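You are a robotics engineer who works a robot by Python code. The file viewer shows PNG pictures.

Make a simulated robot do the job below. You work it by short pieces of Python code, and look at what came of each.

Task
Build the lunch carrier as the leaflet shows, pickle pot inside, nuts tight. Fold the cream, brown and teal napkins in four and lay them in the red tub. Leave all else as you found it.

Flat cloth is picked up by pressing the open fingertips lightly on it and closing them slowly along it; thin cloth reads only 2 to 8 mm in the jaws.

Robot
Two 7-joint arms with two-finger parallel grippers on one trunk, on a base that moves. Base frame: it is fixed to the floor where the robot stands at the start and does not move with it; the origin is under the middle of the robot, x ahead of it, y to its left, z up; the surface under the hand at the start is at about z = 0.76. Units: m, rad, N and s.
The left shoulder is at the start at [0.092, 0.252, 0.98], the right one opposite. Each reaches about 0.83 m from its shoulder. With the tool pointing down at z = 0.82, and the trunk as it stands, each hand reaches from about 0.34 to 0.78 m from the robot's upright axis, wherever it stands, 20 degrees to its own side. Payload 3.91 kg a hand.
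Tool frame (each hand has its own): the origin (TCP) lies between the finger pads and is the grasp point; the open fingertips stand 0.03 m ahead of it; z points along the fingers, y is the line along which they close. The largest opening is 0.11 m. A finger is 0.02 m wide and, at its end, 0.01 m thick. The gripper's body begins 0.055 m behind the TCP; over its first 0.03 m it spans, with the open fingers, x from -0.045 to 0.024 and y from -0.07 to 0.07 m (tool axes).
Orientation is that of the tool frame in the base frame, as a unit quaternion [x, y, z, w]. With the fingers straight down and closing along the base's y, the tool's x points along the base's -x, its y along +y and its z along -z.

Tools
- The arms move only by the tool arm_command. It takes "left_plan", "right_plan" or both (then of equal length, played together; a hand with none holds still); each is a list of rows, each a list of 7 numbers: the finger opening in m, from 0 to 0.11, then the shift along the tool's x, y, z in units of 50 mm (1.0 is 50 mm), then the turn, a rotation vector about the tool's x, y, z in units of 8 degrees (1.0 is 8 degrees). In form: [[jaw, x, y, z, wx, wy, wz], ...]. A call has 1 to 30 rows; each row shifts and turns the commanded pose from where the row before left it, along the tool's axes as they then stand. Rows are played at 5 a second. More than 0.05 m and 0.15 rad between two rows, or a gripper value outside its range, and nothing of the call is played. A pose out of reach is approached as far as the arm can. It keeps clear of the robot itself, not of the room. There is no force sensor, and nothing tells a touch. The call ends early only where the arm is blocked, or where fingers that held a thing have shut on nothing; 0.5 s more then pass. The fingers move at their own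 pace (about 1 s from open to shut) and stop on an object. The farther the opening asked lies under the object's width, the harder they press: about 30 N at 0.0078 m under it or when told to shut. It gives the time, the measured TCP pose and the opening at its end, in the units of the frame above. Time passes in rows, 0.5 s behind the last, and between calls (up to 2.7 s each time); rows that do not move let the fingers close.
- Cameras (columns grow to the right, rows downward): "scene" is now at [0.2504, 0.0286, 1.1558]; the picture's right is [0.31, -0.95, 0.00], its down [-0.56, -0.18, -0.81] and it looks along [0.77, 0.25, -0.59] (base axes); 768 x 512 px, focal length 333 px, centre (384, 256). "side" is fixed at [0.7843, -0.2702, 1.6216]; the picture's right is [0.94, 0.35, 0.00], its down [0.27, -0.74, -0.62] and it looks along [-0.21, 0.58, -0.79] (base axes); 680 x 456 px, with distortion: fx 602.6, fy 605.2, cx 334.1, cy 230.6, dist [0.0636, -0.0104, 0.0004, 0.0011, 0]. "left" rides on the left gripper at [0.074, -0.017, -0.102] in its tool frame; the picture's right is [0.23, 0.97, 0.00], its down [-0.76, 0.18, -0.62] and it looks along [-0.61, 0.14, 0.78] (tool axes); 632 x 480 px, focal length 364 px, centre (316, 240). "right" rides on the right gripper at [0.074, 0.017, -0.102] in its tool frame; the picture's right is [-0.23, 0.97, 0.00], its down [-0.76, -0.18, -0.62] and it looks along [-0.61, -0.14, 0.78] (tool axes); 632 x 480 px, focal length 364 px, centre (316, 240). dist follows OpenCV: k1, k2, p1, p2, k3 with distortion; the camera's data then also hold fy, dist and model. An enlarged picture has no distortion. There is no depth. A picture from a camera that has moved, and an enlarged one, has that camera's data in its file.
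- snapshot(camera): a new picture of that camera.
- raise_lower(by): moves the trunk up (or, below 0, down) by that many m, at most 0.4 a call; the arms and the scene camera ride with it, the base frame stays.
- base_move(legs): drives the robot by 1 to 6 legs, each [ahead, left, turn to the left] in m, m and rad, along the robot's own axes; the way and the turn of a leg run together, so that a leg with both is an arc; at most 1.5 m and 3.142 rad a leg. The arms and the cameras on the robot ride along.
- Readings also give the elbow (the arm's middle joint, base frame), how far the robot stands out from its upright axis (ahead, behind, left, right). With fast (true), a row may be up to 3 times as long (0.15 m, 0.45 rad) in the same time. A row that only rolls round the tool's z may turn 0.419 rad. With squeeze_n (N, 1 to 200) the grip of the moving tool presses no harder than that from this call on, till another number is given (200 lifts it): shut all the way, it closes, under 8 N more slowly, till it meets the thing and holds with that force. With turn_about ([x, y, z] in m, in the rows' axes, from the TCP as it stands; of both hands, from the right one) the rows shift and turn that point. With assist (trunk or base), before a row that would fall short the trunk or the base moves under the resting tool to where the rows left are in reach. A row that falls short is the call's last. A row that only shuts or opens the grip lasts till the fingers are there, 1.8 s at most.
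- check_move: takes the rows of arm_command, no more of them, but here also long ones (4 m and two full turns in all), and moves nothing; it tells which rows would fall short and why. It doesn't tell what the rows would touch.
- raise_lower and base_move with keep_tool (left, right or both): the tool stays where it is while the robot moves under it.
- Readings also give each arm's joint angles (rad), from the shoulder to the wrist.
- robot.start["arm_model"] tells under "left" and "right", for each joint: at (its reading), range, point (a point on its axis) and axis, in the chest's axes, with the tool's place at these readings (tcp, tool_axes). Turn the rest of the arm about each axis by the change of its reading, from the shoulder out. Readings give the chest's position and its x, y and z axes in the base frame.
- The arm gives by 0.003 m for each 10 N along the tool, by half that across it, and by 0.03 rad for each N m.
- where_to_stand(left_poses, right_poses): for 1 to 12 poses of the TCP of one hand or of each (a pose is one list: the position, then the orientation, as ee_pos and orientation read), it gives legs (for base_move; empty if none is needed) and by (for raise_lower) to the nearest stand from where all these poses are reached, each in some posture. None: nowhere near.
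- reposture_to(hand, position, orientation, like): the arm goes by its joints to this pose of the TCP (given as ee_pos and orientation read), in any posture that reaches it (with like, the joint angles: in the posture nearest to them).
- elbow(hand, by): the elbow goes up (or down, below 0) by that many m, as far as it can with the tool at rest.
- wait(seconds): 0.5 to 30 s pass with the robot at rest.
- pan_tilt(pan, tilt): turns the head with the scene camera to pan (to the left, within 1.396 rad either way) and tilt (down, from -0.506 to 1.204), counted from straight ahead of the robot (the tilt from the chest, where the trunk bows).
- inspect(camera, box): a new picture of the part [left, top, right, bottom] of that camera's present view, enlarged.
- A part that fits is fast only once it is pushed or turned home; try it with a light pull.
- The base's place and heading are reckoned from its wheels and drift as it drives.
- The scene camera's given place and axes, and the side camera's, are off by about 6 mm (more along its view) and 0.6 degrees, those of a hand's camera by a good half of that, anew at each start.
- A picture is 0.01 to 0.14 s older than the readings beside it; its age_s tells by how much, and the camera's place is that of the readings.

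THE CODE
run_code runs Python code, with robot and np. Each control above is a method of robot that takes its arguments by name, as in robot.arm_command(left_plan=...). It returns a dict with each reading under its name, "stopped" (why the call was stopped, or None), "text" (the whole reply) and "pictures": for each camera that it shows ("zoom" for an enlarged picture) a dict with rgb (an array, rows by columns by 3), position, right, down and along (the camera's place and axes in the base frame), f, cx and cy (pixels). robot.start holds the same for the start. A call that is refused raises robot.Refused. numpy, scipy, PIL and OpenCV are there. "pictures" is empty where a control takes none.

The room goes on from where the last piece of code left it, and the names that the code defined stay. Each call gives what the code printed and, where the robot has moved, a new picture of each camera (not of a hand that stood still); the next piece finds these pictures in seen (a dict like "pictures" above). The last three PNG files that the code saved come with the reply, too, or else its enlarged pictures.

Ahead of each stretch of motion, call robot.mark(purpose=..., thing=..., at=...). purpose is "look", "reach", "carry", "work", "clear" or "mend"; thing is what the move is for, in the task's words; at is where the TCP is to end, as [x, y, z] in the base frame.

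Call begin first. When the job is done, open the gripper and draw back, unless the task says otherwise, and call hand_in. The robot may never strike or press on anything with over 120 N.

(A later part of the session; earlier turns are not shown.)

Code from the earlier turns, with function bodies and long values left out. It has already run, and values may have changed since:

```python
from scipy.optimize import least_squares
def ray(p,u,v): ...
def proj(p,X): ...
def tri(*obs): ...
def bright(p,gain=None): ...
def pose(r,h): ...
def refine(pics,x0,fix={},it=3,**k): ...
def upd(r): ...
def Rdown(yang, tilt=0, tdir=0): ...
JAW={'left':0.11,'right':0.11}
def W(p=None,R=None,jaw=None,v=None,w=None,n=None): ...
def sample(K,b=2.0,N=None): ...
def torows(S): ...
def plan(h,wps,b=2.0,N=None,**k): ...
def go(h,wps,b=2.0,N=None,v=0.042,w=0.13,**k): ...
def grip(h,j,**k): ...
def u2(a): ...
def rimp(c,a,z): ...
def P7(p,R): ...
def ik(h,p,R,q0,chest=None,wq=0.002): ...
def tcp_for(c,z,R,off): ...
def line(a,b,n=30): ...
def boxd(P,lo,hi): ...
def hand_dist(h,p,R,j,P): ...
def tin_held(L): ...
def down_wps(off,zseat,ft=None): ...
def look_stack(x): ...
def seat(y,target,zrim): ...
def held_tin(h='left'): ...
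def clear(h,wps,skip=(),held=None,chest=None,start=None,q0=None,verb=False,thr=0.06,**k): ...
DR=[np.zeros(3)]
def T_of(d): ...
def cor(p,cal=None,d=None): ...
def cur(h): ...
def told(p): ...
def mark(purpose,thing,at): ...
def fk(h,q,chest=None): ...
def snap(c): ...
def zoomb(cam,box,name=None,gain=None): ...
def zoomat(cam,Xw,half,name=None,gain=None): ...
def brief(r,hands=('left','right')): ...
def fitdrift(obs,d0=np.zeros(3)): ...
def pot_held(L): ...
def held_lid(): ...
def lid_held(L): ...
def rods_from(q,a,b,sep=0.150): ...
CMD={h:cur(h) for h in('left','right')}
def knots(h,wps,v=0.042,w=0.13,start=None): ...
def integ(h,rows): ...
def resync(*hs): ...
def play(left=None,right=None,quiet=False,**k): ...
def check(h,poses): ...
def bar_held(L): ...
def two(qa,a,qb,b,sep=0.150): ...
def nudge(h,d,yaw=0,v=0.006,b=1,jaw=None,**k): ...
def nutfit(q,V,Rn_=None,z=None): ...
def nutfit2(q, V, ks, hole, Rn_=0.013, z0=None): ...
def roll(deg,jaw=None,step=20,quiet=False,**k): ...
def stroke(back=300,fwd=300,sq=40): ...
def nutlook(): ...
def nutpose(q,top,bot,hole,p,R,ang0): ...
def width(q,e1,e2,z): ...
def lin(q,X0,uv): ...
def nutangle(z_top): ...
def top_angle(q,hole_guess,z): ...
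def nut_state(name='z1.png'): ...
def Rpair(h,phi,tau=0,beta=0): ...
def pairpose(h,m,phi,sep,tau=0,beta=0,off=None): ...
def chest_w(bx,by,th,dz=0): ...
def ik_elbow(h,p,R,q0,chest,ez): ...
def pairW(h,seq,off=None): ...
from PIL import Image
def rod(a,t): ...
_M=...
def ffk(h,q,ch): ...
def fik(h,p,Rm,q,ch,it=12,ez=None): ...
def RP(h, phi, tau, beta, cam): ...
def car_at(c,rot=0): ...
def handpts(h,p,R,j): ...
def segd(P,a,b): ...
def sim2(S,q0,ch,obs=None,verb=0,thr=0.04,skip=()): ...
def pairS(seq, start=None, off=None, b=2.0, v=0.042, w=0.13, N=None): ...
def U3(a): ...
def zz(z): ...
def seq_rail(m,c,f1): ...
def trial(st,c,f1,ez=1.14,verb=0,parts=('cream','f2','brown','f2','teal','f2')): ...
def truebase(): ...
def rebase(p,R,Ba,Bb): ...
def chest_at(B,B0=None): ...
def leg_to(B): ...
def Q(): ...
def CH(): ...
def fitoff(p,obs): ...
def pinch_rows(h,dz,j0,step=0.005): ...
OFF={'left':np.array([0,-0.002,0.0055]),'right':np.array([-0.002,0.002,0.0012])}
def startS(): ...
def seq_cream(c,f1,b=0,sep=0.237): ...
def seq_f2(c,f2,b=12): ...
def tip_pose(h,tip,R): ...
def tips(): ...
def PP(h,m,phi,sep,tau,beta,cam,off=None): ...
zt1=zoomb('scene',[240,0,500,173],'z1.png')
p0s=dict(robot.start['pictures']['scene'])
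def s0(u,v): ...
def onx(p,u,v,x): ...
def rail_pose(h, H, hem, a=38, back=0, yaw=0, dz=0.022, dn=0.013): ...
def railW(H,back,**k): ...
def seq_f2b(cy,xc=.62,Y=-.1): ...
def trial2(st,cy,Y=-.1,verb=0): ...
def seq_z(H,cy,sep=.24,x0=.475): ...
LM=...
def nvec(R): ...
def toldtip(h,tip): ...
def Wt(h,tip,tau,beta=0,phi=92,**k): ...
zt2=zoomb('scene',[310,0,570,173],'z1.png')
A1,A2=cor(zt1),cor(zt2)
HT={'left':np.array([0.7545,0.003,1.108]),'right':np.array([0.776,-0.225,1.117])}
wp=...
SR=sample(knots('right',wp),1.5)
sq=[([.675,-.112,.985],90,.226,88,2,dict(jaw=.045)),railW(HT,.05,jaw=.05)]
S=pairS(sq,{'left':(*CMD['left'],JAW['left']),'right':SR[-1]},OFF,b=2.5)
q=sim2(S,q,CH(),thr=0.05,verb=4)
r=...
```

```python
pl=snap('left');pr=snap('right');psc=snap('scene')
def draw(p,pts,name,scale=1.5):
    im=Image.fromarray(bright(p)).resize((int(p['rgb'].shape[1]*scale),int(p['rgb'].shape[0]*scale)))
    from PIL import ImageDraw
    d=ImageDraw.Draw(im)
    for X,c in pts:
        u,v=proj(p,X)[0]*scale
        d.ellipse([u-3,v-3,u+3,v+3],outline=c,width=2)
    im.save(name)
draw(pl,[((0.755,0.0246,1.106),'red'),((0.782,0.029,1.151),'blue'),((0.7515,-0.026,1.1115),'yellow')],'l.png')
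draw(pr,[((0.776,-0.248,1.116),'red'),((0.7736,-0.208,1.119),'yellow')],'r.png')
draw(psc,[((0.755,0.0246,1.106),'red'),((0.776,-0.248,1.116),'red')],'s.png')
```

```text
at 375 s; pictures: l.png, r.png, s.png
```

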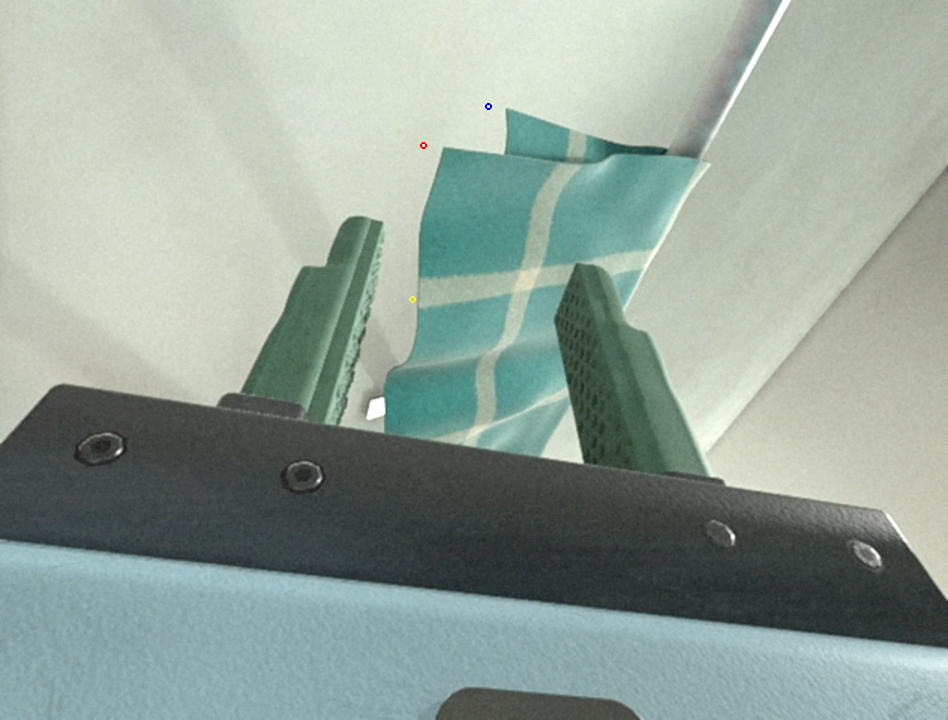

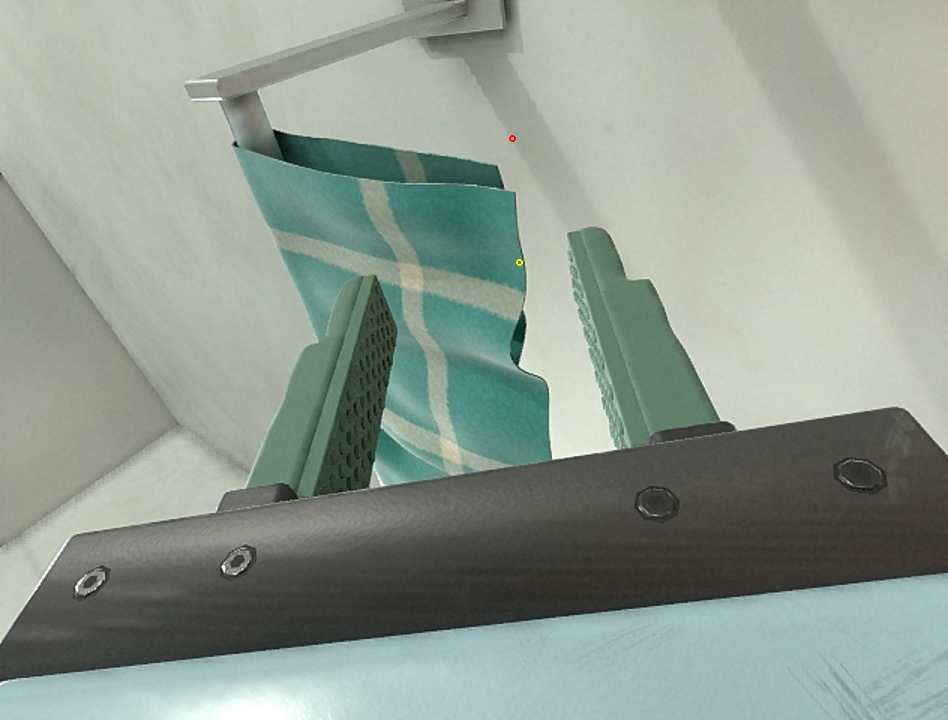

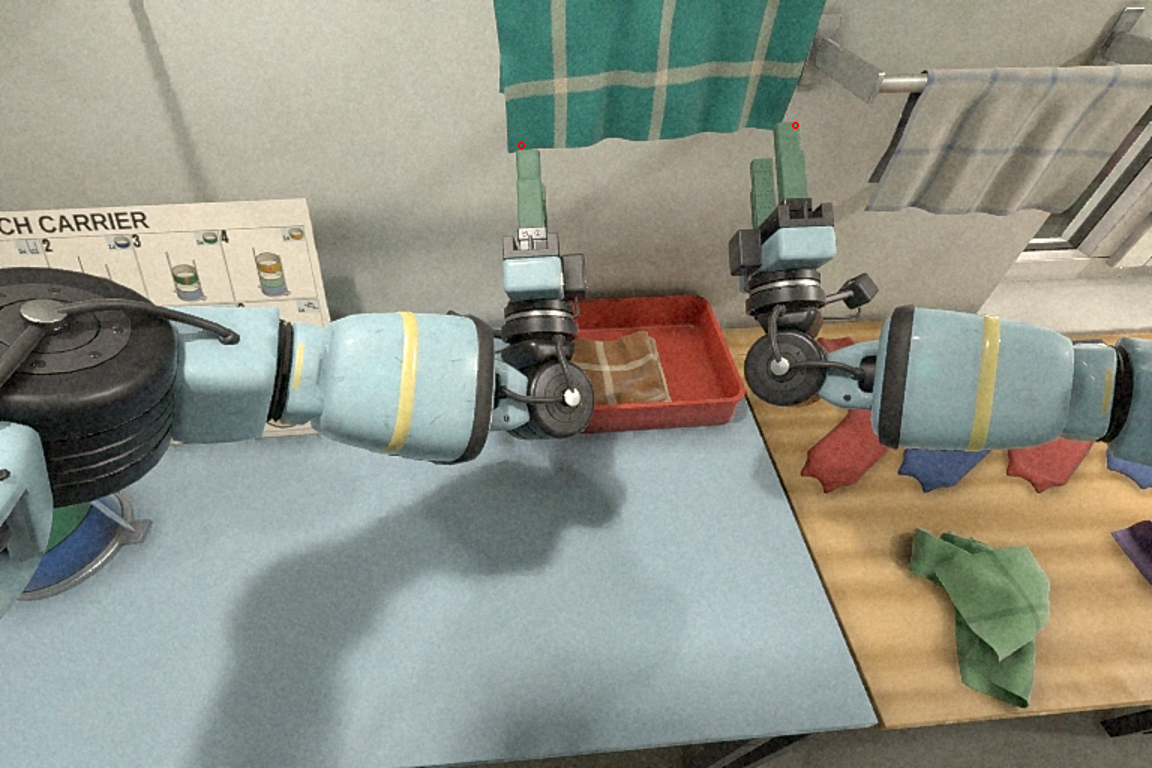

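```python
za=zoomb('left',[250,50,410,230],'za.png');zb=zoomb('right',[220,80,380,230],'zb.png')
print(za['rgb'].shape,zb['rgb'].shape)
```

```text
(480, 632, 3) (480, 632, 3)
at 375 s; pictures: za.png, zb.png
```

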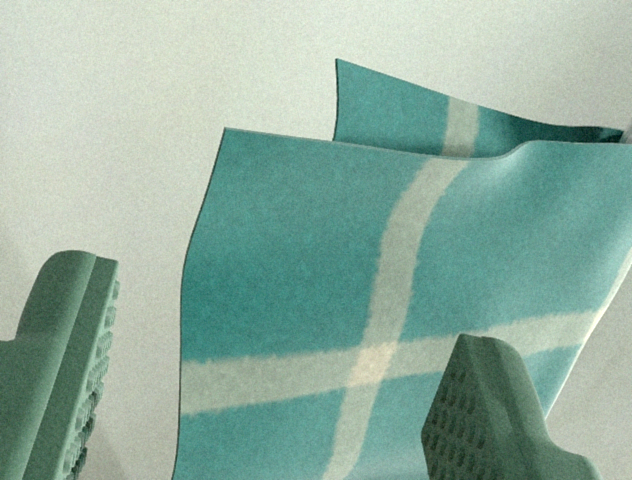

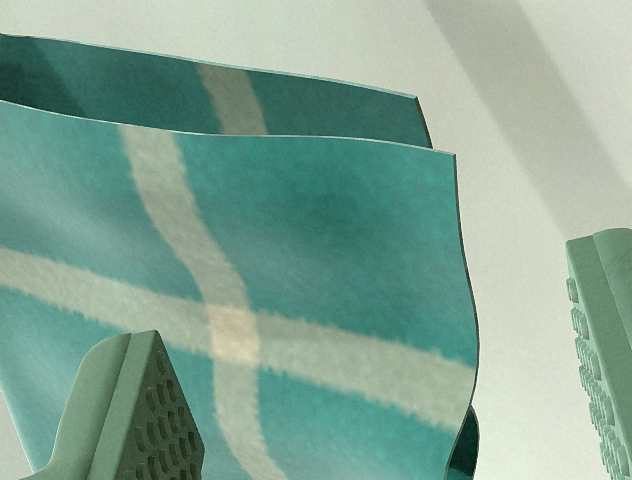

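```python
ca,cb=cor(za),cor(zb)
psc=snap('scene');cs=cor(psc)
print('L',tri((ca,225,128),(cs,509/1.5,152/1.5)))
print('s1',tri((ca,180,388),(cs,560/1.5,149/1.5)))
print('s3',tri((cb,473,398),(cs,750/1.5,130/1.5)))
def intool(h,X):
    p,R=cur(h);Rw,t=T_of(DR[-1])
    return R.inv().apply(np.array(X)-p)
# along-ray candidates
for h,c,pts in(('left',ca,[(225,128),(180,388),(370,363),(445,157),(337,59)]),('right',cb,[(455,154),(473,398),(235,333),(150,128),(416,97)])):
    o=np.array(c['position']);D=[ray(c,*q)[1] for q in pts]
    def res(s):
        X=[o+s[i]*D[i] for i in range(4)]
        return [np.linalg.norm(X[i]-X[(i+1)%4])-0.0495 for i in range(4)]+[0.5*(np.linalg.norm(X[0]-X[2])-0.070),0.5*(np.linalg.norm(X[1]-X[3])-0.070)]
    for s0 in([.2,.22,.24,.23],[.22,.2,.22,.24]):
        s=least_squares(res,s0);X=[o+s.x[i]*D[i] for i in range(4)]
        print(h,np.round(s.x,3),np.round(s.fun*1000,1));print(np.round(X,4));print('tool',np.round([intool(h,x) for x in X],4))
print(cur('left'),cur('right'))
```

```text
L (array([0.7501, 0.0233, 1.1087]), [0.0001, 0.0001])
s1 (array([ 0.7501, -0.0255,  1.1113]), [0.0011, 0.0011])
s3 (array([ 0.7635, -0.2088,  1.1155]), [0.0066, 0.0066])
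left [0.18  0.196 0.225 0.207] [ 0.8  0.7 -1.1 -0.4  0.1 -0.2]
[[ 0.7642  0.0183  1.1203]
 [ 0.7596 -0.0318  1.1197]
 [ 0.7559 -0.0308  1.1698]
 [ 0.7546  0.0176  1.1684]]
tool [[ 0.0169 -0.0124  0.0704]
 [-0.0331 -0.0116  0.0652]
 [-0.0341  0.0302  0.093 ]
 [ 0.0144  0.0314  0.0923]]
left [0.18  0.196 0.225 0.207] [ 0.8  0.7 -1.1 -0.4  0.1 -0.2]
[[ 0.7642  0.0183  1.1203]
 [ 0.7596 -0.0318  1.1197]
 [ 0.7559 -0.0308  1.1698]
 [ 0.7546  0.0176  1.1684]]
tool [[ 0.0169 -0.0124  0.0704]
 [-0.0331 -0.0116  0.0652]
 [-0.0341  0.0302  0.093 ]
 [ 0.0144  0.0314  0.0923]]
right [0.175 0.207 0.227 0.194] [ 0.1  0.1 -0.  -0.  -0.1 -0.1]
[[ 0.7788 -0.2349  1.1187]
 [ 0.7833 -0.1862  1.1269]
 [ 0.7754 -0.1941  1.1752]
 [ 0.7641 -0.2413  1.1655]]
tool [[ 0.0111  0.0161  0.0612]
 [-0.0372  0.011   0.0712]
 [-0.0274 -0.0317  0.0945]
 [ 0.0193 -0.0295  0.0783]]
right [0.213 0.189 0.157 0.197] [-2.7 -1.5  1.1  3.6  0.2 -1.7]
[[ 0.806  -0.2197  1.1399]
 [ 0.7718 -0.1967  1.1176]
 [ 0.7373 -0.2286  1.1272]
 [ 0.7656 -0.2404  1.1674]]
tool [[-0.0032  0.0158  0.0961]
 [-0.0272  0.0116  0.0561]
 [ 0.005  -0.0164  0.034 ]
 [ 0.0185 -0.0302  0.0807]]
(array([0.7011, 0.0001, 1.0875]), Rotation.from_matrix(array([[ 0.    , -0.6145,  0.7889],
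                            [ 0.9993,  0.0304,  0.0237],
                            [-0.0386,  0.7883,  0.6141]]))) (array([ 0.7206, -0.225 ,  1.0932]), Rotation.from_matrix(array([[ 0.0037,  0.6166,  0.7873],
                            [-0.9992, -0.0291,  0.0275],
                            [ 0.0399, -0.7867,  0.616 ]])))
at 375 s; pictures: none, as the robot has not moved
```

```python
tl=CMD['left'][0]+CMD['left'][1].apply([0.002,0,0.045]);tr=CMD['right'][0]+CMD['right'][1].apply([-0.006,0.002,0.048])
mark('reach','teal napkin',list(map(float,tl)))
def lin(d,j,fr=(0.3,0.4,0.3)): return [[j,*[float(x*f/0.05) for x in d],0,0,0] for f in fr]
r=play(left=lin([0.002,0,0.045],.05),right=lin([-0.006,0.002,0.048],.05))
```

```text
t=375.8 stopped=None
 left p=[0.7373 0.0029 1.1148] yang=177.2 z=[0.789 0.024 0.614] w=0.0508
   q=[2.065, 0.035, -2.066, 1.257, -0.581, -1.546, 0.667] elbow=[0.4351, 0.235, 1.129]
 right p=[ 0.7593 -0.2185  1.121 ] yang=-2.7 z=[0.787 0.028 0.616] w=0.0507
   q=[1.916, 0.689, -1.785, 1.564, -0.955, -1.29, 0.6] elbow=[0.4152, -0.4459, 1.095]
   meas-cmd mm [ 1.  -0.2 -0.9] rot [ 0.001  0.001 -0.   ]
   meas-cmd mm [-0.  -1.6  0.5] rot [-0.001 -0.001  0.004]
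at 376 s; pictures: scene, right, left, side
```

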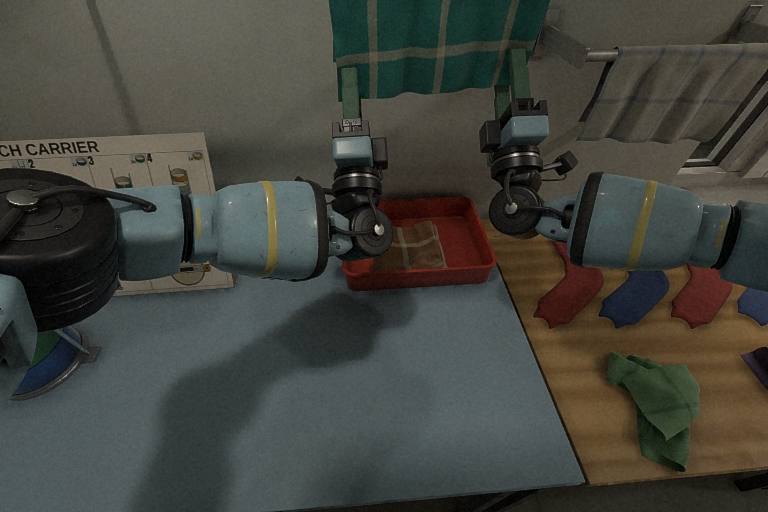

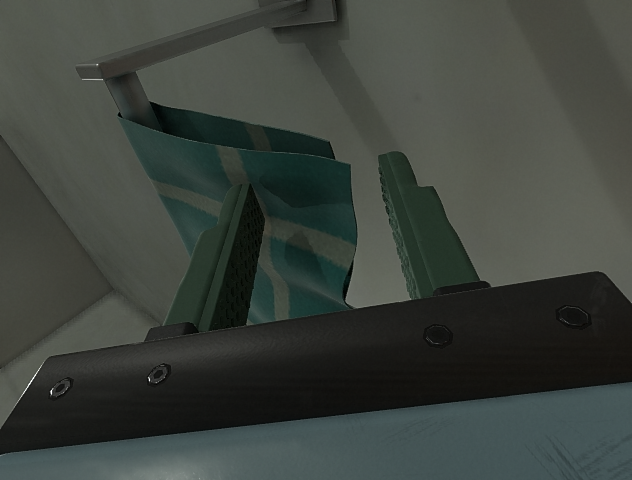

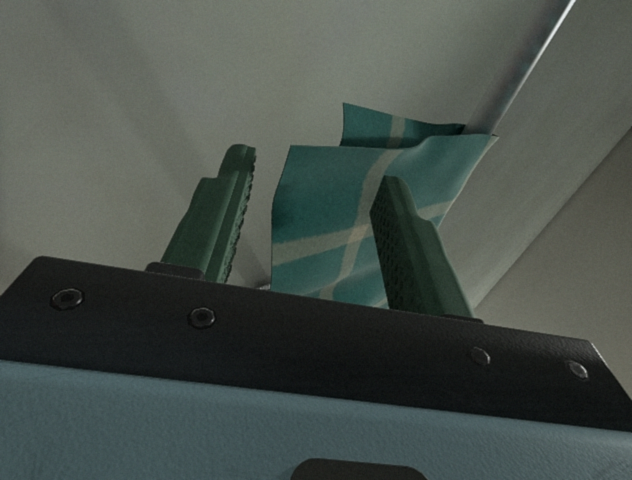

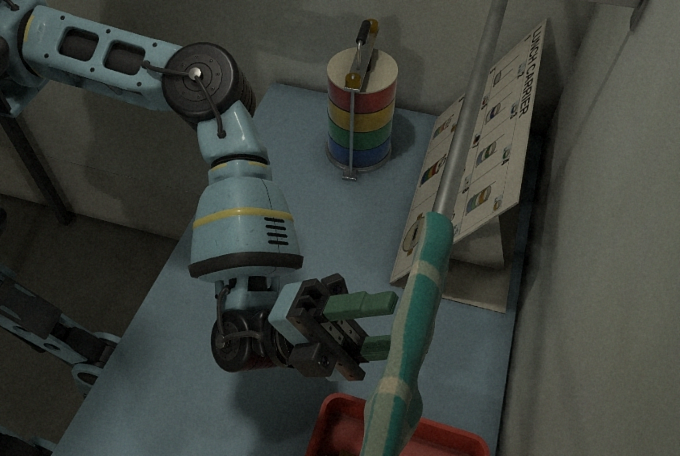

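```python
za2=zoomb('left',[230,80,430,280],'za.png');zb2=zoomb('right',[220,110,420,280],'zb.png')
pl2=snap('left');pr2=snap('right')
X,e=tri((ca,225,128),(cor(pl2),289.5,146));print('L',X,e,intool('left',X))
X,e=tri((ca,337,59),(cor(pl2),343,103));print('Lb',X,e,intool('left',X))
X,e=tri((cb,455,154),(cor(pr2),351,164));print('R',X,e,intool('right',X))
X,e=tri((cb,416,97),(cor(pr2),329,141));print('Rb',X,e,intool('right',X))
```

```text
L [0.754  0.022  1.1118] [0.0001, 0.0001] [ 0.0193 -0.0121  0.0118]
Lb [0.7793 0.0271 1.1568] [0.0001, 0.0001] [0.0226 0.008  0.0595]
R [ 0.7865 -0.2311  1.1232] [0.0012, 0.0012] [0.0127 0.0154 0.0224]
Rb [ 0.7923 -0.2362  1.1351] [0.0, 0.0] [0.0184 0.0098 0.0342]
at 376 s; pictures: za.png, zb.png
```

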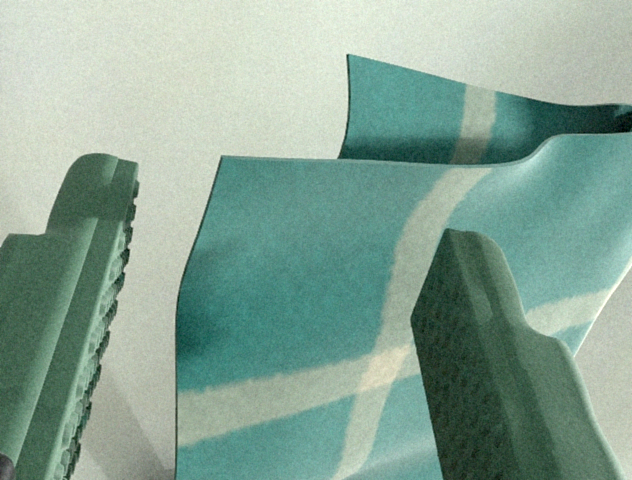

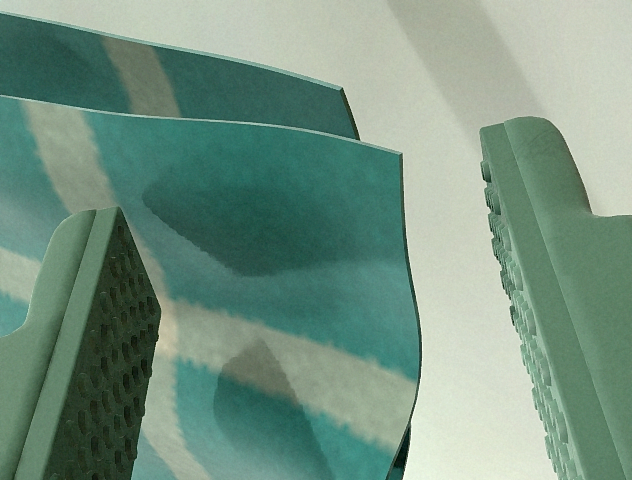

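```python
cb2=cor(zb2)
for nm,p1,p2 in(('R',(455,154),(402,153)),('Rb',(416,97),(342,88)),('s3',(473,398),(416,415)),('h1',(150,128),(55,102)),('h1b',(223,66),(128,40))):
    X,e=tri((cb,*p1),(cb2,*p2));print(nm,np.round(X,4),e,np.round(intool('right',X),4))
zs=zoomb('scene',[470,30,560,120],'zs.png');print(zs['rgb'].shape)
zd=zoomb('side',[330,330,470,456],'zd.png')
o=np.array(cb2['position']);pts=[(402,153),(416,415),(166,325),(55,102)];D=[ray(cb2,*q)[1] for q in pts]
def res(s):
    X=[o+s[i]*D[i] for i in range(4)]
    return [np.linalg.norm(X[i]-X[(i+1)%4])-0.0495 for i in range(4)]+[0.5*(np.linalg.norm(X[0]-X[2])-0.070),0.5*(np.linalg.norm(X[1]-X[3])-0.070)]
s=least_squares(res,[.14,.17,.19,.16]);X=[o+s.x[i]*D[i] for i in range(4)];print(np.round(s.x,3),np.round(s.fun*1000,1));print(np.round([intool('right',x) for x in X],4))
```

```text
R [ 0.7866 -0.2309  1.1234] [0.0011, 0.0011] [0.0126 0.0153 0.0226]
Rb [ 0.7919 -0.2364  1.1346] [0.0, 0.0] [0.0186 0.0099 0.0336]
s3 [ 0.7765 -0.1928  1.1204] [0.0008, 0.0008] [-0.0256  0.0103  0.0139]
h1 [ 0.7877 -0.2277  1.1963] [0.0001, 0.0001] [ 0.0124 -0.0414  0.0685]
h1b [ 0.7919 -0.2391  1.1764] [0.0003, 0.0003] [ 0.023  -0.0229  0.0592]
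(512, 768, 3)
[0.126 0.16  0.181 0.148] [-0.3 -0.7  0.5  0.5  0.  -0.1]
[[ 0.0191  0.0165  0.0103]
 [-0.0292  0.0109  0.0178]
 [-0.0215 -0.0297  0.0438]
 [ 0.0268 -0.0284  0.031 ]]
at 376 s; pictures: zs.png, zd.png
```

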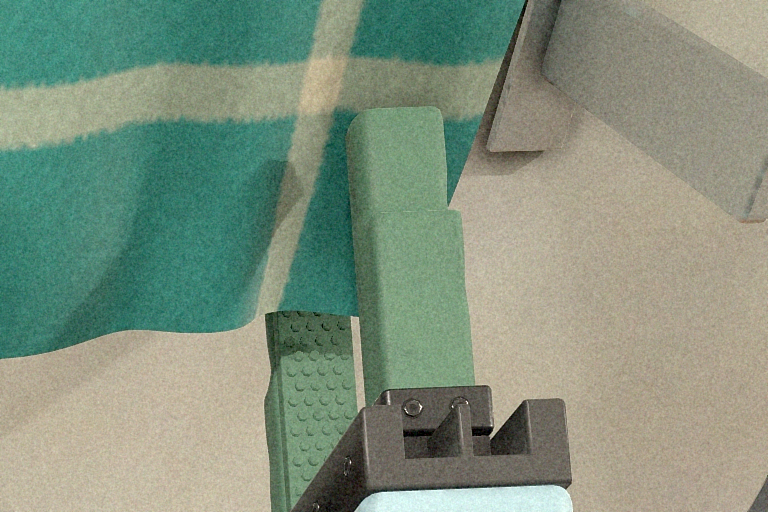

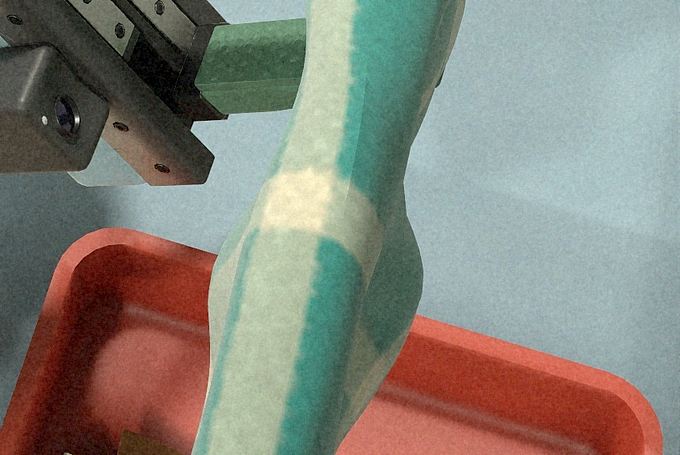

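```python
rows=[[j,0,0,0,0,0,0] for j in(.03,.014,0)]
r=play(left=rows,right=rows)
za3=zoomb('left',[230,80,430,280],'za.png');zb3=zoomb('right',[220,110,420,280],'zb.png')
```

```text
t=377.4 stopped=None
 left p=[0.7368 0.0038 1.1149] yang=177.1 z=[0.79  0.022 0.613] w=0.0076
   q=[2.065, 0.038, -2.065, 1.26, -0.581, -1.546, 0.667] elbow=[0.4349, 0.236, 1.129]
 right p=[ 0.7591 -0.2176  1.1209] yang=-2.7 z=[0.787 0.028 0.616] w=0.0021
   q=[1.915, 0.689, -1.784, 1.564, -0.955, -1.29, 0.599] elbow=[0.416, -0.4449, 1.095]
   meas-cmd mm [ 0.5  0.7 -0.8] rot [ 0.001  0.003 -0.002]
   meas-cmd mm [-0.2 -0.7  0.4] rot [-0.001 -0.001  0.004]
at 378 s; pictures: scene, right, left, side, za.png, zb.png
```

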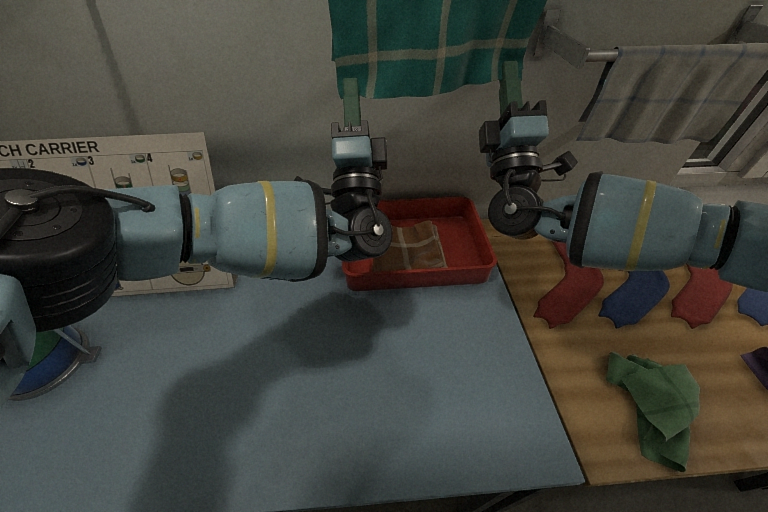

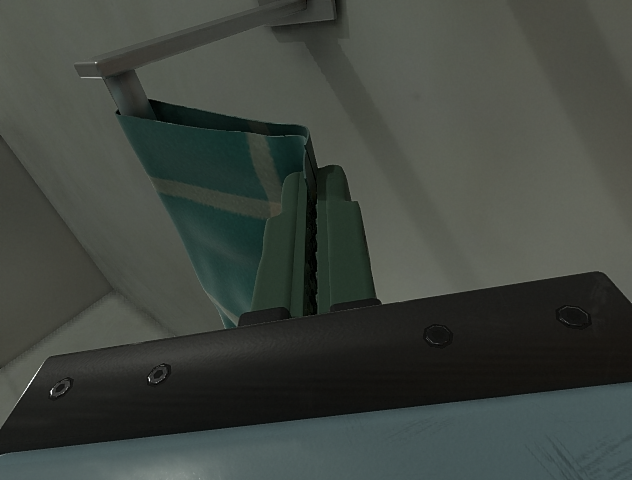

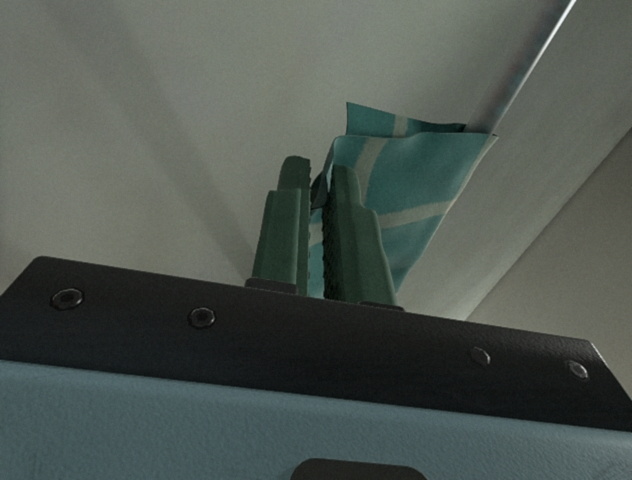

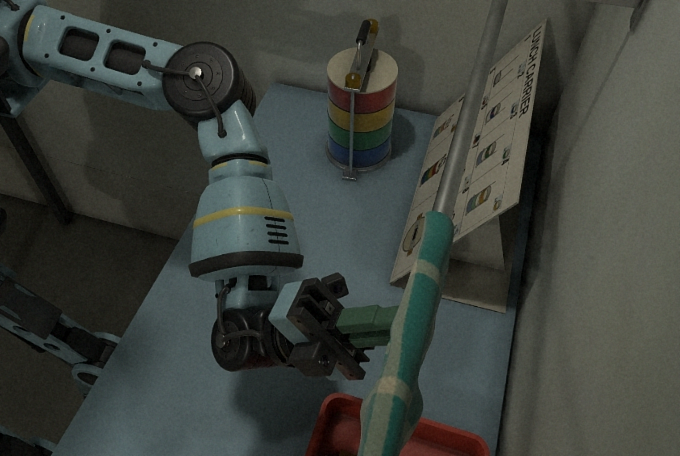

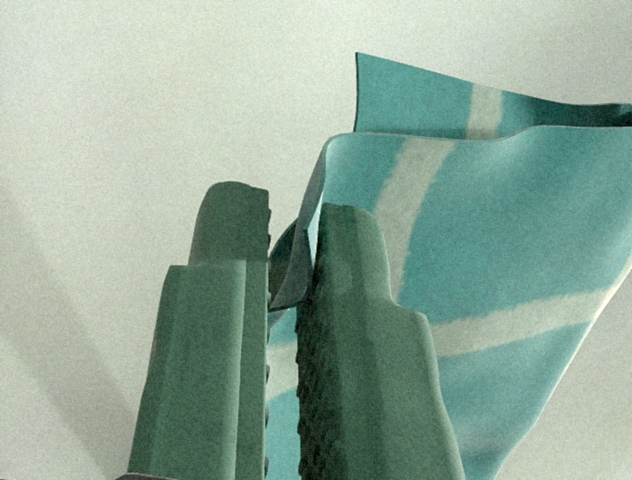

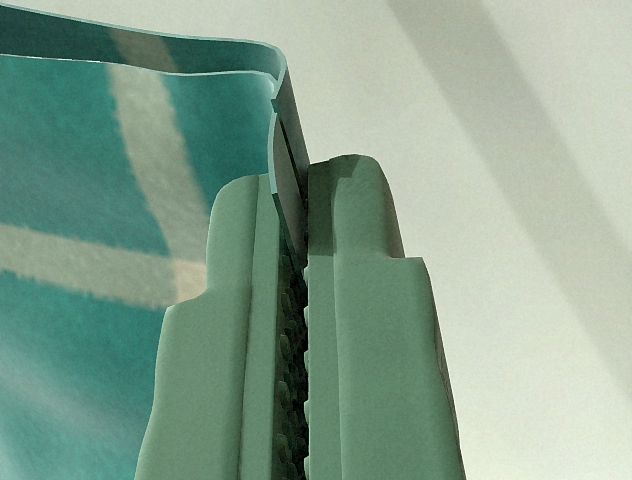

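```python
r=robot.snapshot(camera='left');print(r.get('left_width'),r.get('right_width'));print(r['text'][:600])
za3=zoomb('left',[280,120,370,240],'za.png');zb3=zoomb('right',[275,115,365,215],'zb.png');zs=zoomb('scene',[470,30,560,120],'zs.png')
```

```text
None None
taken
at 378 s; pictures: za.png, zb.png, zs.png
```

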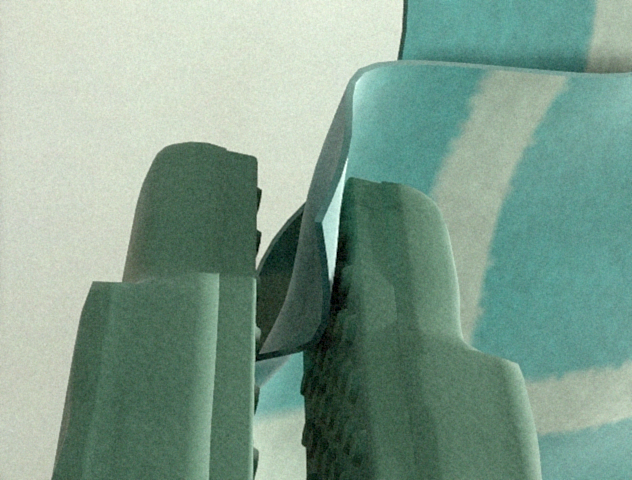

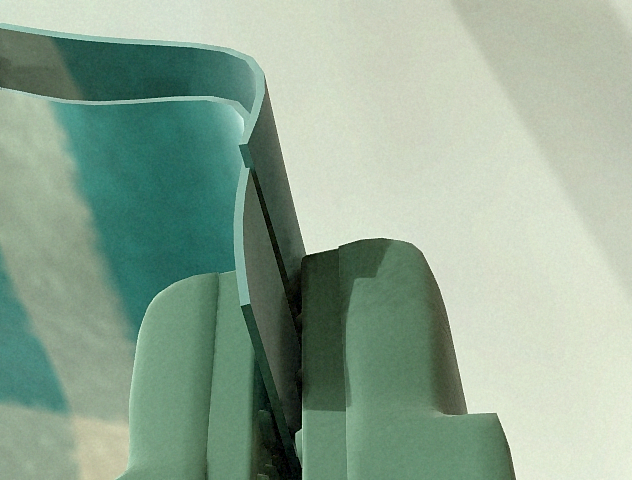

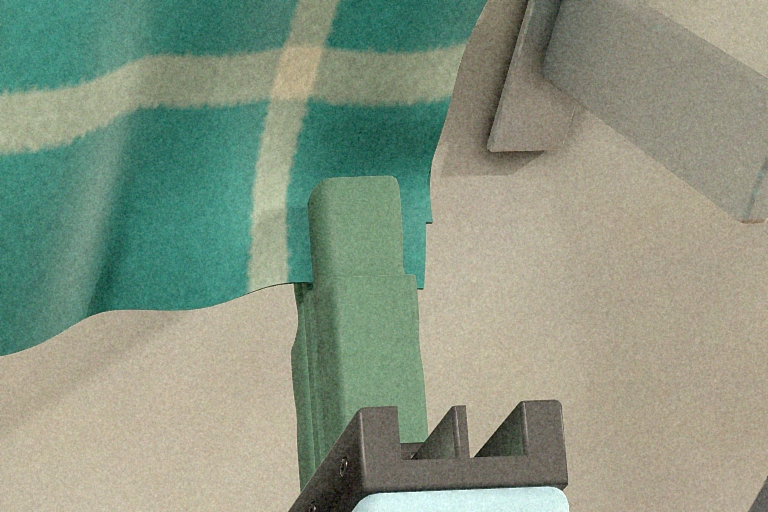

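```python
tr=CMD['right'][0]+CMD['right'][1].apply([0,0,-0.008])
mark('mend','teal napkin',list(map(float,tr)))
r=play(left=[[.036,0,0,0.0,0,0,0],[.036,0.02,0,0.06,0,0,0]],right=[[.038,0,0,0,0,0,0],[.038,0,0,-0.16,0,0,0]])
za3=zoomb('left',[230,80,430,280],'za.png');zb3=zoomb('right',[220,110,420,280],'zb.png');zs=zoomb('scene',[320,20,560,130],'zs.png')
```

```text
t=378.9 stopped=None
 left p=[0.7388 0.0044 1.1171] yang=177.2 z=[0.79  0.022 0.612] w=0.0357
   q=[2.066, 0.038, -2.063, 1.255, -0.579, -1.539, 0.668] elbow=[0.4351, 0.2369, 1.1302]
 right p=[ 0.7531 -0.2189  1.1157] yang=-2.7 z=[0.787 0.028 0.616] w=0.0381
   q=[1.904, 0.7, -1.784, 1.587, -0.963, -1.304, 0.592] elbow=[0.413, -0.4482, 1.092]
   meas-cmd mm [ 0.1  0.2 -0.4] rot [ 0.002  0.004 -0.001]
   meas-cmd mm [ 0.1 -1.8  0.1] rot [-0.001 -0.001  0.004]
at 379 s; pictures: scene, right, left, side, za.png, zb.png, zs.png
```

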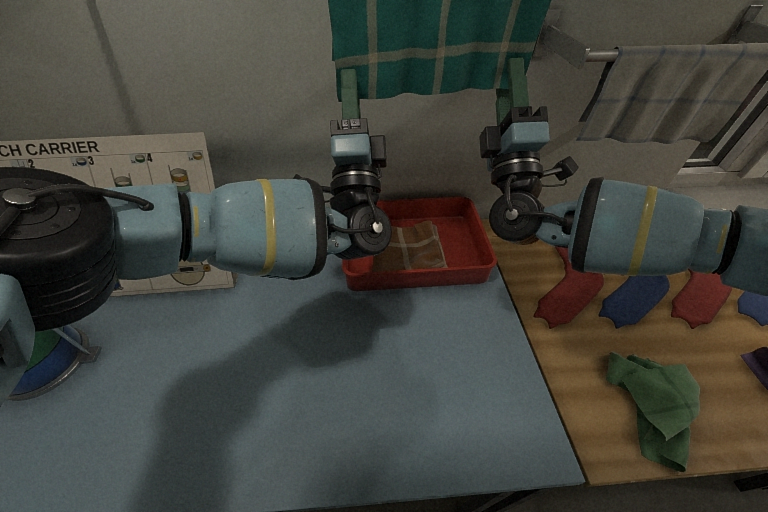

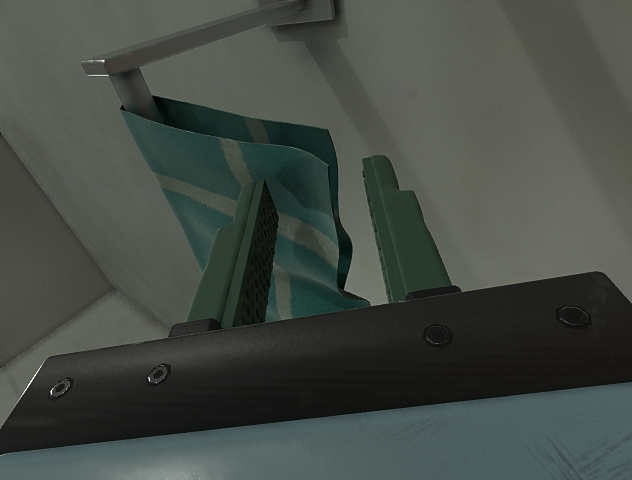

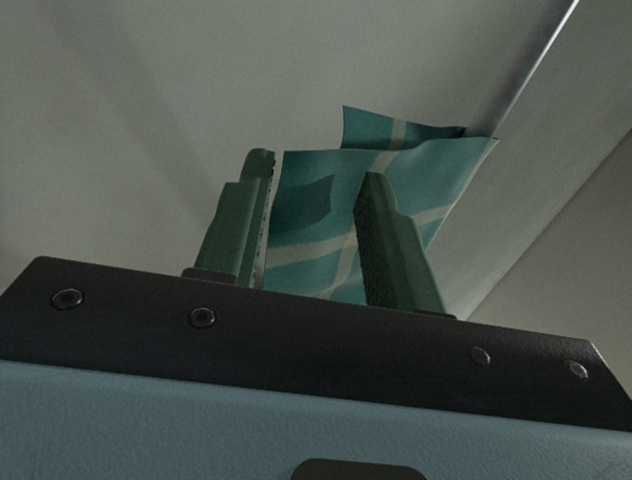

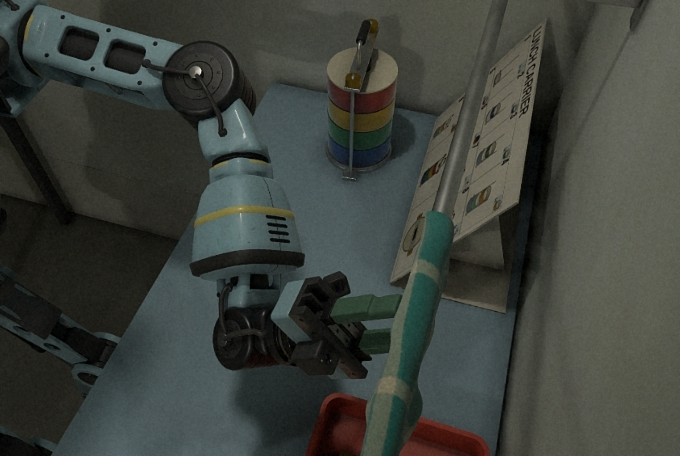

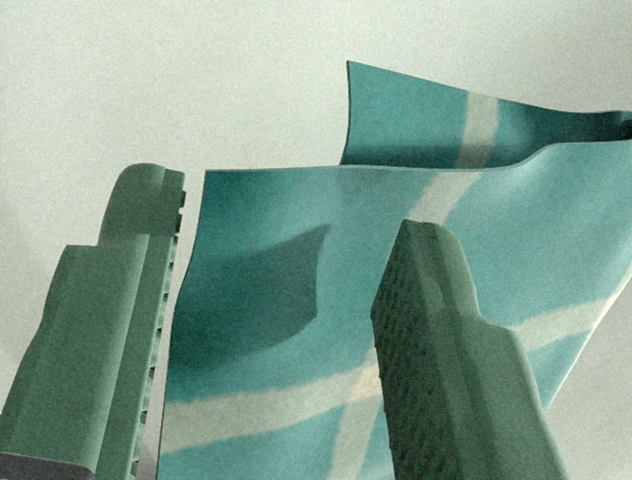

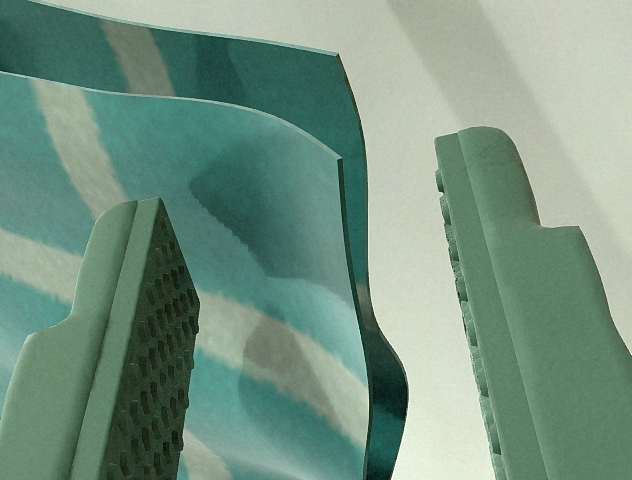

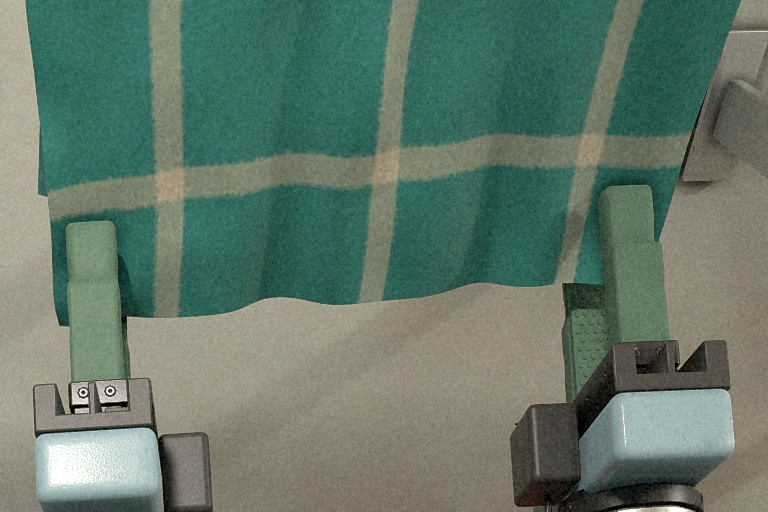

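```python
mark('reach','teal napkin',list(map(float,CMD['left'][0]+CMD['left'][1].apply([0,-0.005,-0.004]))))
r=play(left=[[.028,0,-0.06,-0.02,0,0,0],[.02,0,-0.04,-0.03,0,0,0],[.013,0,0,-0.03,0,0,0],[0,0,0,0,0,0,0]],right=[[.029,0,0,0,0,0,0],[.021,0,0,0,0,0,0],[.013,0,0,0,0,0,0],[0,0,0,0,0,0,0]])
za3=zoomb('left',[280,120,370,240],'za.png');zb3=zoomb('right',[275,115,365,215],'zb.png');zs=zoomb('scene',[320,20,560,130],'zs.png')
```

```text
t=380.8 stopped=None
 left p=[0.7385 0.0036 1.1099] yang=177.1 z=[0.79  0.022 0.613] w=0.0089
   q=[2.053, 0.033, -2.065, 1.244, -0.59, -1.543, 0.674] elbow=[0.4348, 0.2349, 1.125]
 right p=[ 0.7533 -0.2189  1.1158] yang=-2.7 z=[0.787 0.028 0.616] w=0.0018
   q=[1.904, 0.698, -1.784, 1.585, -0.963, -1.304, 0.592] elbow=[0.413, -0.4482, 1.092]
   meas-cmd mm [-0.1 -0.4 -1.2] rot [ 0.001  0.003 -0.002]
   meas-cmd mm [ 0.3 -1.8  0.2] rot [-0.001 -0.001  0.004]
at 381 s; pictures: scene, right, left, side, za.png, zb.png, zs.png
```

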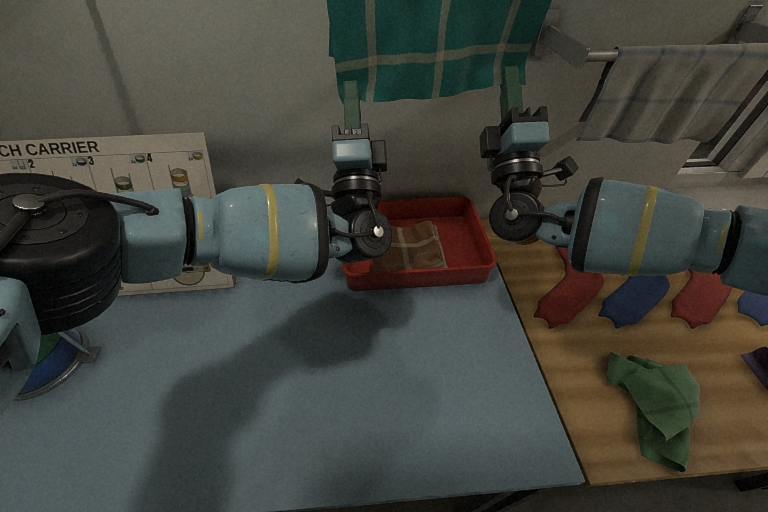

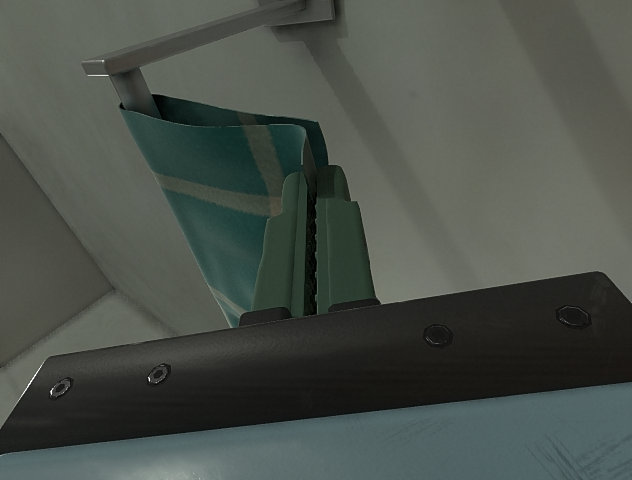

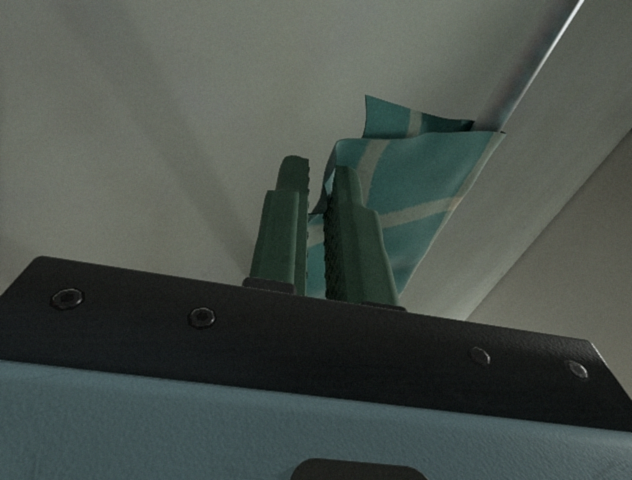

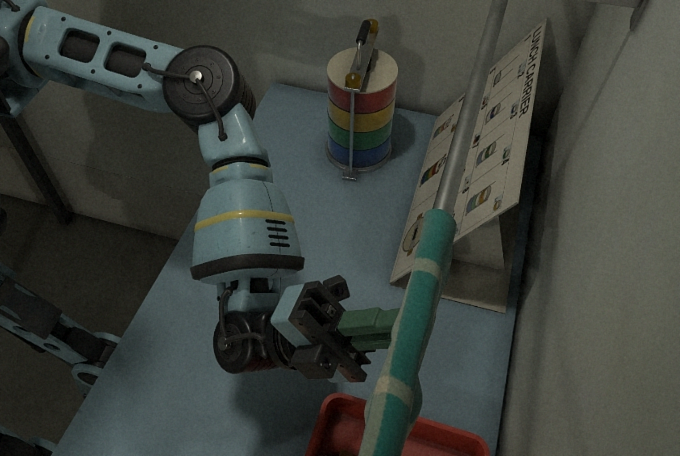

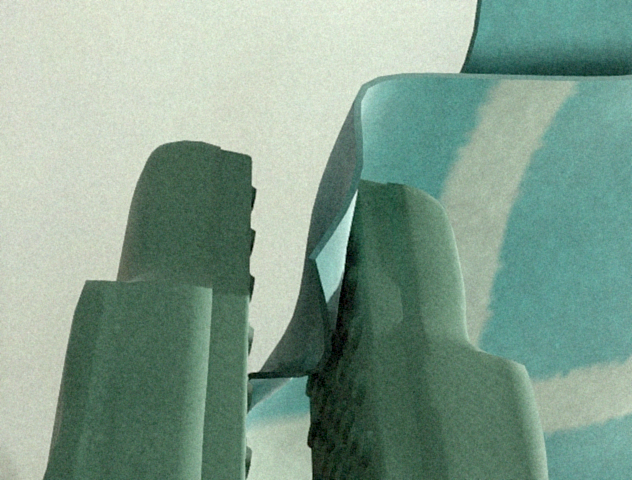

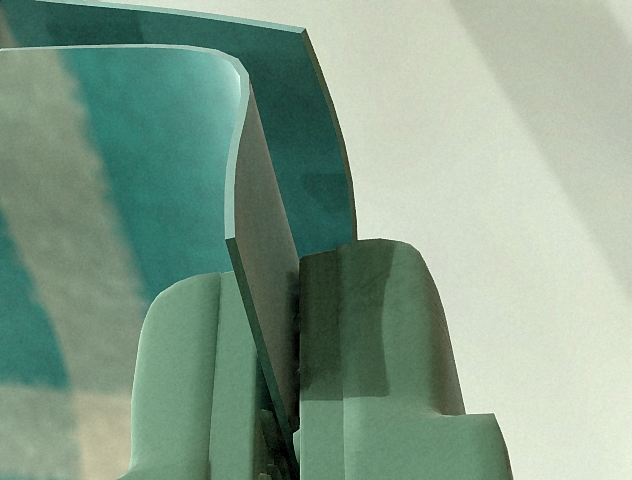

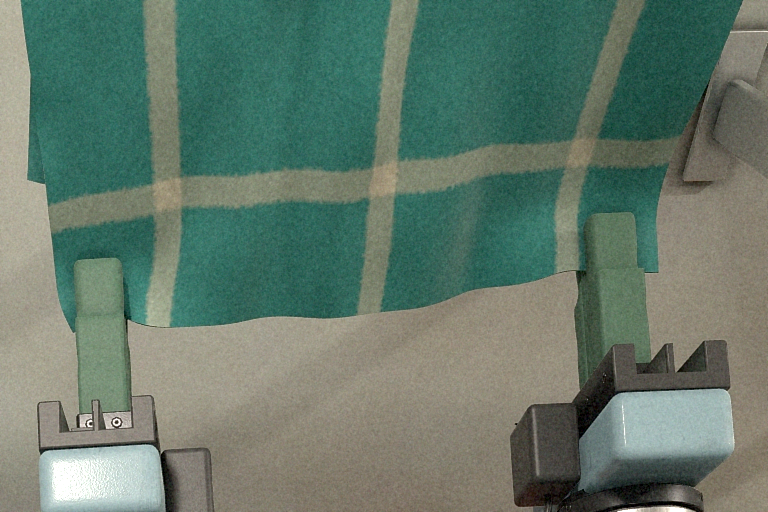

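```python
print(tips())
sq=[((.70,-.092,1.12),93,.224,106,0,dict()),((.615,-.062,1.095),92,.226,64,0,dict()),((.53,-.032,1.072),91.5,.23,36,0,dict()),((.47,-.016,1.062),91.5,.243,22,0,dict()),((.425,-.013,1.058),91.5,.251,12,0,dict())]
S=pairS(sq,startS(),OFF,2.0)
q=sim2(S,Q(),CH(),verb=2)
print(_M['left']['lo'],_M['left']['hi'],_M['right']['lo'],_M['right']['hi'])
r=robot.check_move(left_plan=torows(S['left']),right_plan=torows(S['right']));print(r['text'])
```

```text
{'left': array([0.7622, 0.0066, 1.124 ]), 'right': array([ 0.7787, -0.2184,  1.1328])}
0 l [0.74 0.   1.11] q[ 2.1  0.  -2.1  1.2 -0.6 -1.5  0.7] el[0.44 0.23 1.13] r [ 0.75 -0.22  1.12] q[ 1.9  0.7 -1.8  1.6 -1.  -1.3  0.6] el[ 0.42 -0.45  1.09]
2 l [0.71 0.01 1.11] q[ 2.1  0.1 -2.   1.5 -0.5 -1.6  0.5] el[0.44 0.26 1.15] r [ 0.72 -0.21  1.11] q[ 1.9  0.8 -1.8  1.8 -0.8 -1.3  0.4] el[ 0.4  -0.47  1.1 ]
4 l [0.67 0.02 1.12] q[ 2.2  0.2 -1.9  1.8 -0.2 -1.6  0.3] el[0.43 0.29 1.17] r [ 0.68 -0.2   1.11] q[ 2.   0.9 -1.7  2.1 -0.5 -1.3  0.2] el[ 0.38 -0.5   1.12]
6 l [0.64 0.03 1.12] q[ 2.2  0.3 -1.8  2.   0.1 -1.6  0.2] el[0.42 0.32 1.18] r [ 0.65 -0.19  1.11] q[ 2.1  0.9 -1.7  2.2 -0.1 -1.4  0.1] el[ 0.38 -0.5   1.14]
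8 l [0.61 0.04 1.11] q[ 2.2  0.4 -1.7  2.1  0.4 -1.6  0.2] el[0.41 0.34 1.19] r [ 0.62 -0.18  1.11] q[ 2.1  0.9 -1.6  2.3  0.3 -1.5  0. ] el[ 0.38 -0.5   1.16]
10 l [0.58 0.05 1.11] q[ 2.3  0.4 -1.6  2.1  0.7 -1.7  0.1] el[0.41 0.35 1.2 ] r [ 0.59 -0.17  1.11] q[ 2.2  0.8 -1.5  2.3  0.7 -1.6 -0. ] el[ 0.39 -0.49  1.18]
12 l [0.54 0.07 1.11] q[ 2.3  0.5 -1.5  2.2  1.  -1.7  0. ] el[0.4  0.37 1.21] r [ 0.55 -0.16  1.1 ] q[ 2.3  0.8 -1.5  2.3  1.  -1.6 -0. ] el[ 0.4  -0.47  1.2 ]
14 l [0.5  0.08 1.1 ] q[ 2.3  0.5 -1.4  2.2  1.3 -1.7  0. ] el[0.39 0.38 1.21] r [ 0.51 -0.15  1.1 ] q[ 2.3  0.7 -1.4  2.3  1.3 -1.7  0. ] el[ 0.41 -0.45  1.21]
16 l [0.45 0.1  1.1 ] q[ 2.2  0.6 -1.3  2.2  1.6 -1.8  0. ] el[0.38 0.4  1.2 ] r [ 0.45 -0.14  1.09] q[ 2.3  0.7 -1.3  2.3  1.6 -1.8  0.1] el[ 0.41 -0.44  1.21]
18 l [0.42 0.11 1.09] q[ 2.2  0.6 -1.2  2.3  1.8 -1.8  0.1] el[0.38 0.41 1.2 ] r [ 0.42 -0.14  1.09] q[ 2.3  0.7 -1.3  2.3  1.8 -1.8  0.1] el[ 0.41 -0.44  1.21]
18 rows {'lmarg': (0.193, 18, 'j6'), 'l:hang': (0.0, 0, 'f'), 'rmarg': (0.171, 10, 'j4'), 'r:hang': (0.0, 0, 'f')}
[-1.1519 -0.4014 -2.5656  0.0349 -2.8623 -2.0071 -3.002 ] [2.9671 2.5656 2.5656 2.5133 2.8623 2.0071 3.002 ] [-1.1519 -0.4014 -2.5656  0.0349 -2.8623 -2.0071 -3.002 ] [2.9671 2.5656 2.5656 2.5133 2.8623 2.0071 3.002 ]
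every row is in reach
at 381 s; pictures: scene, side
```

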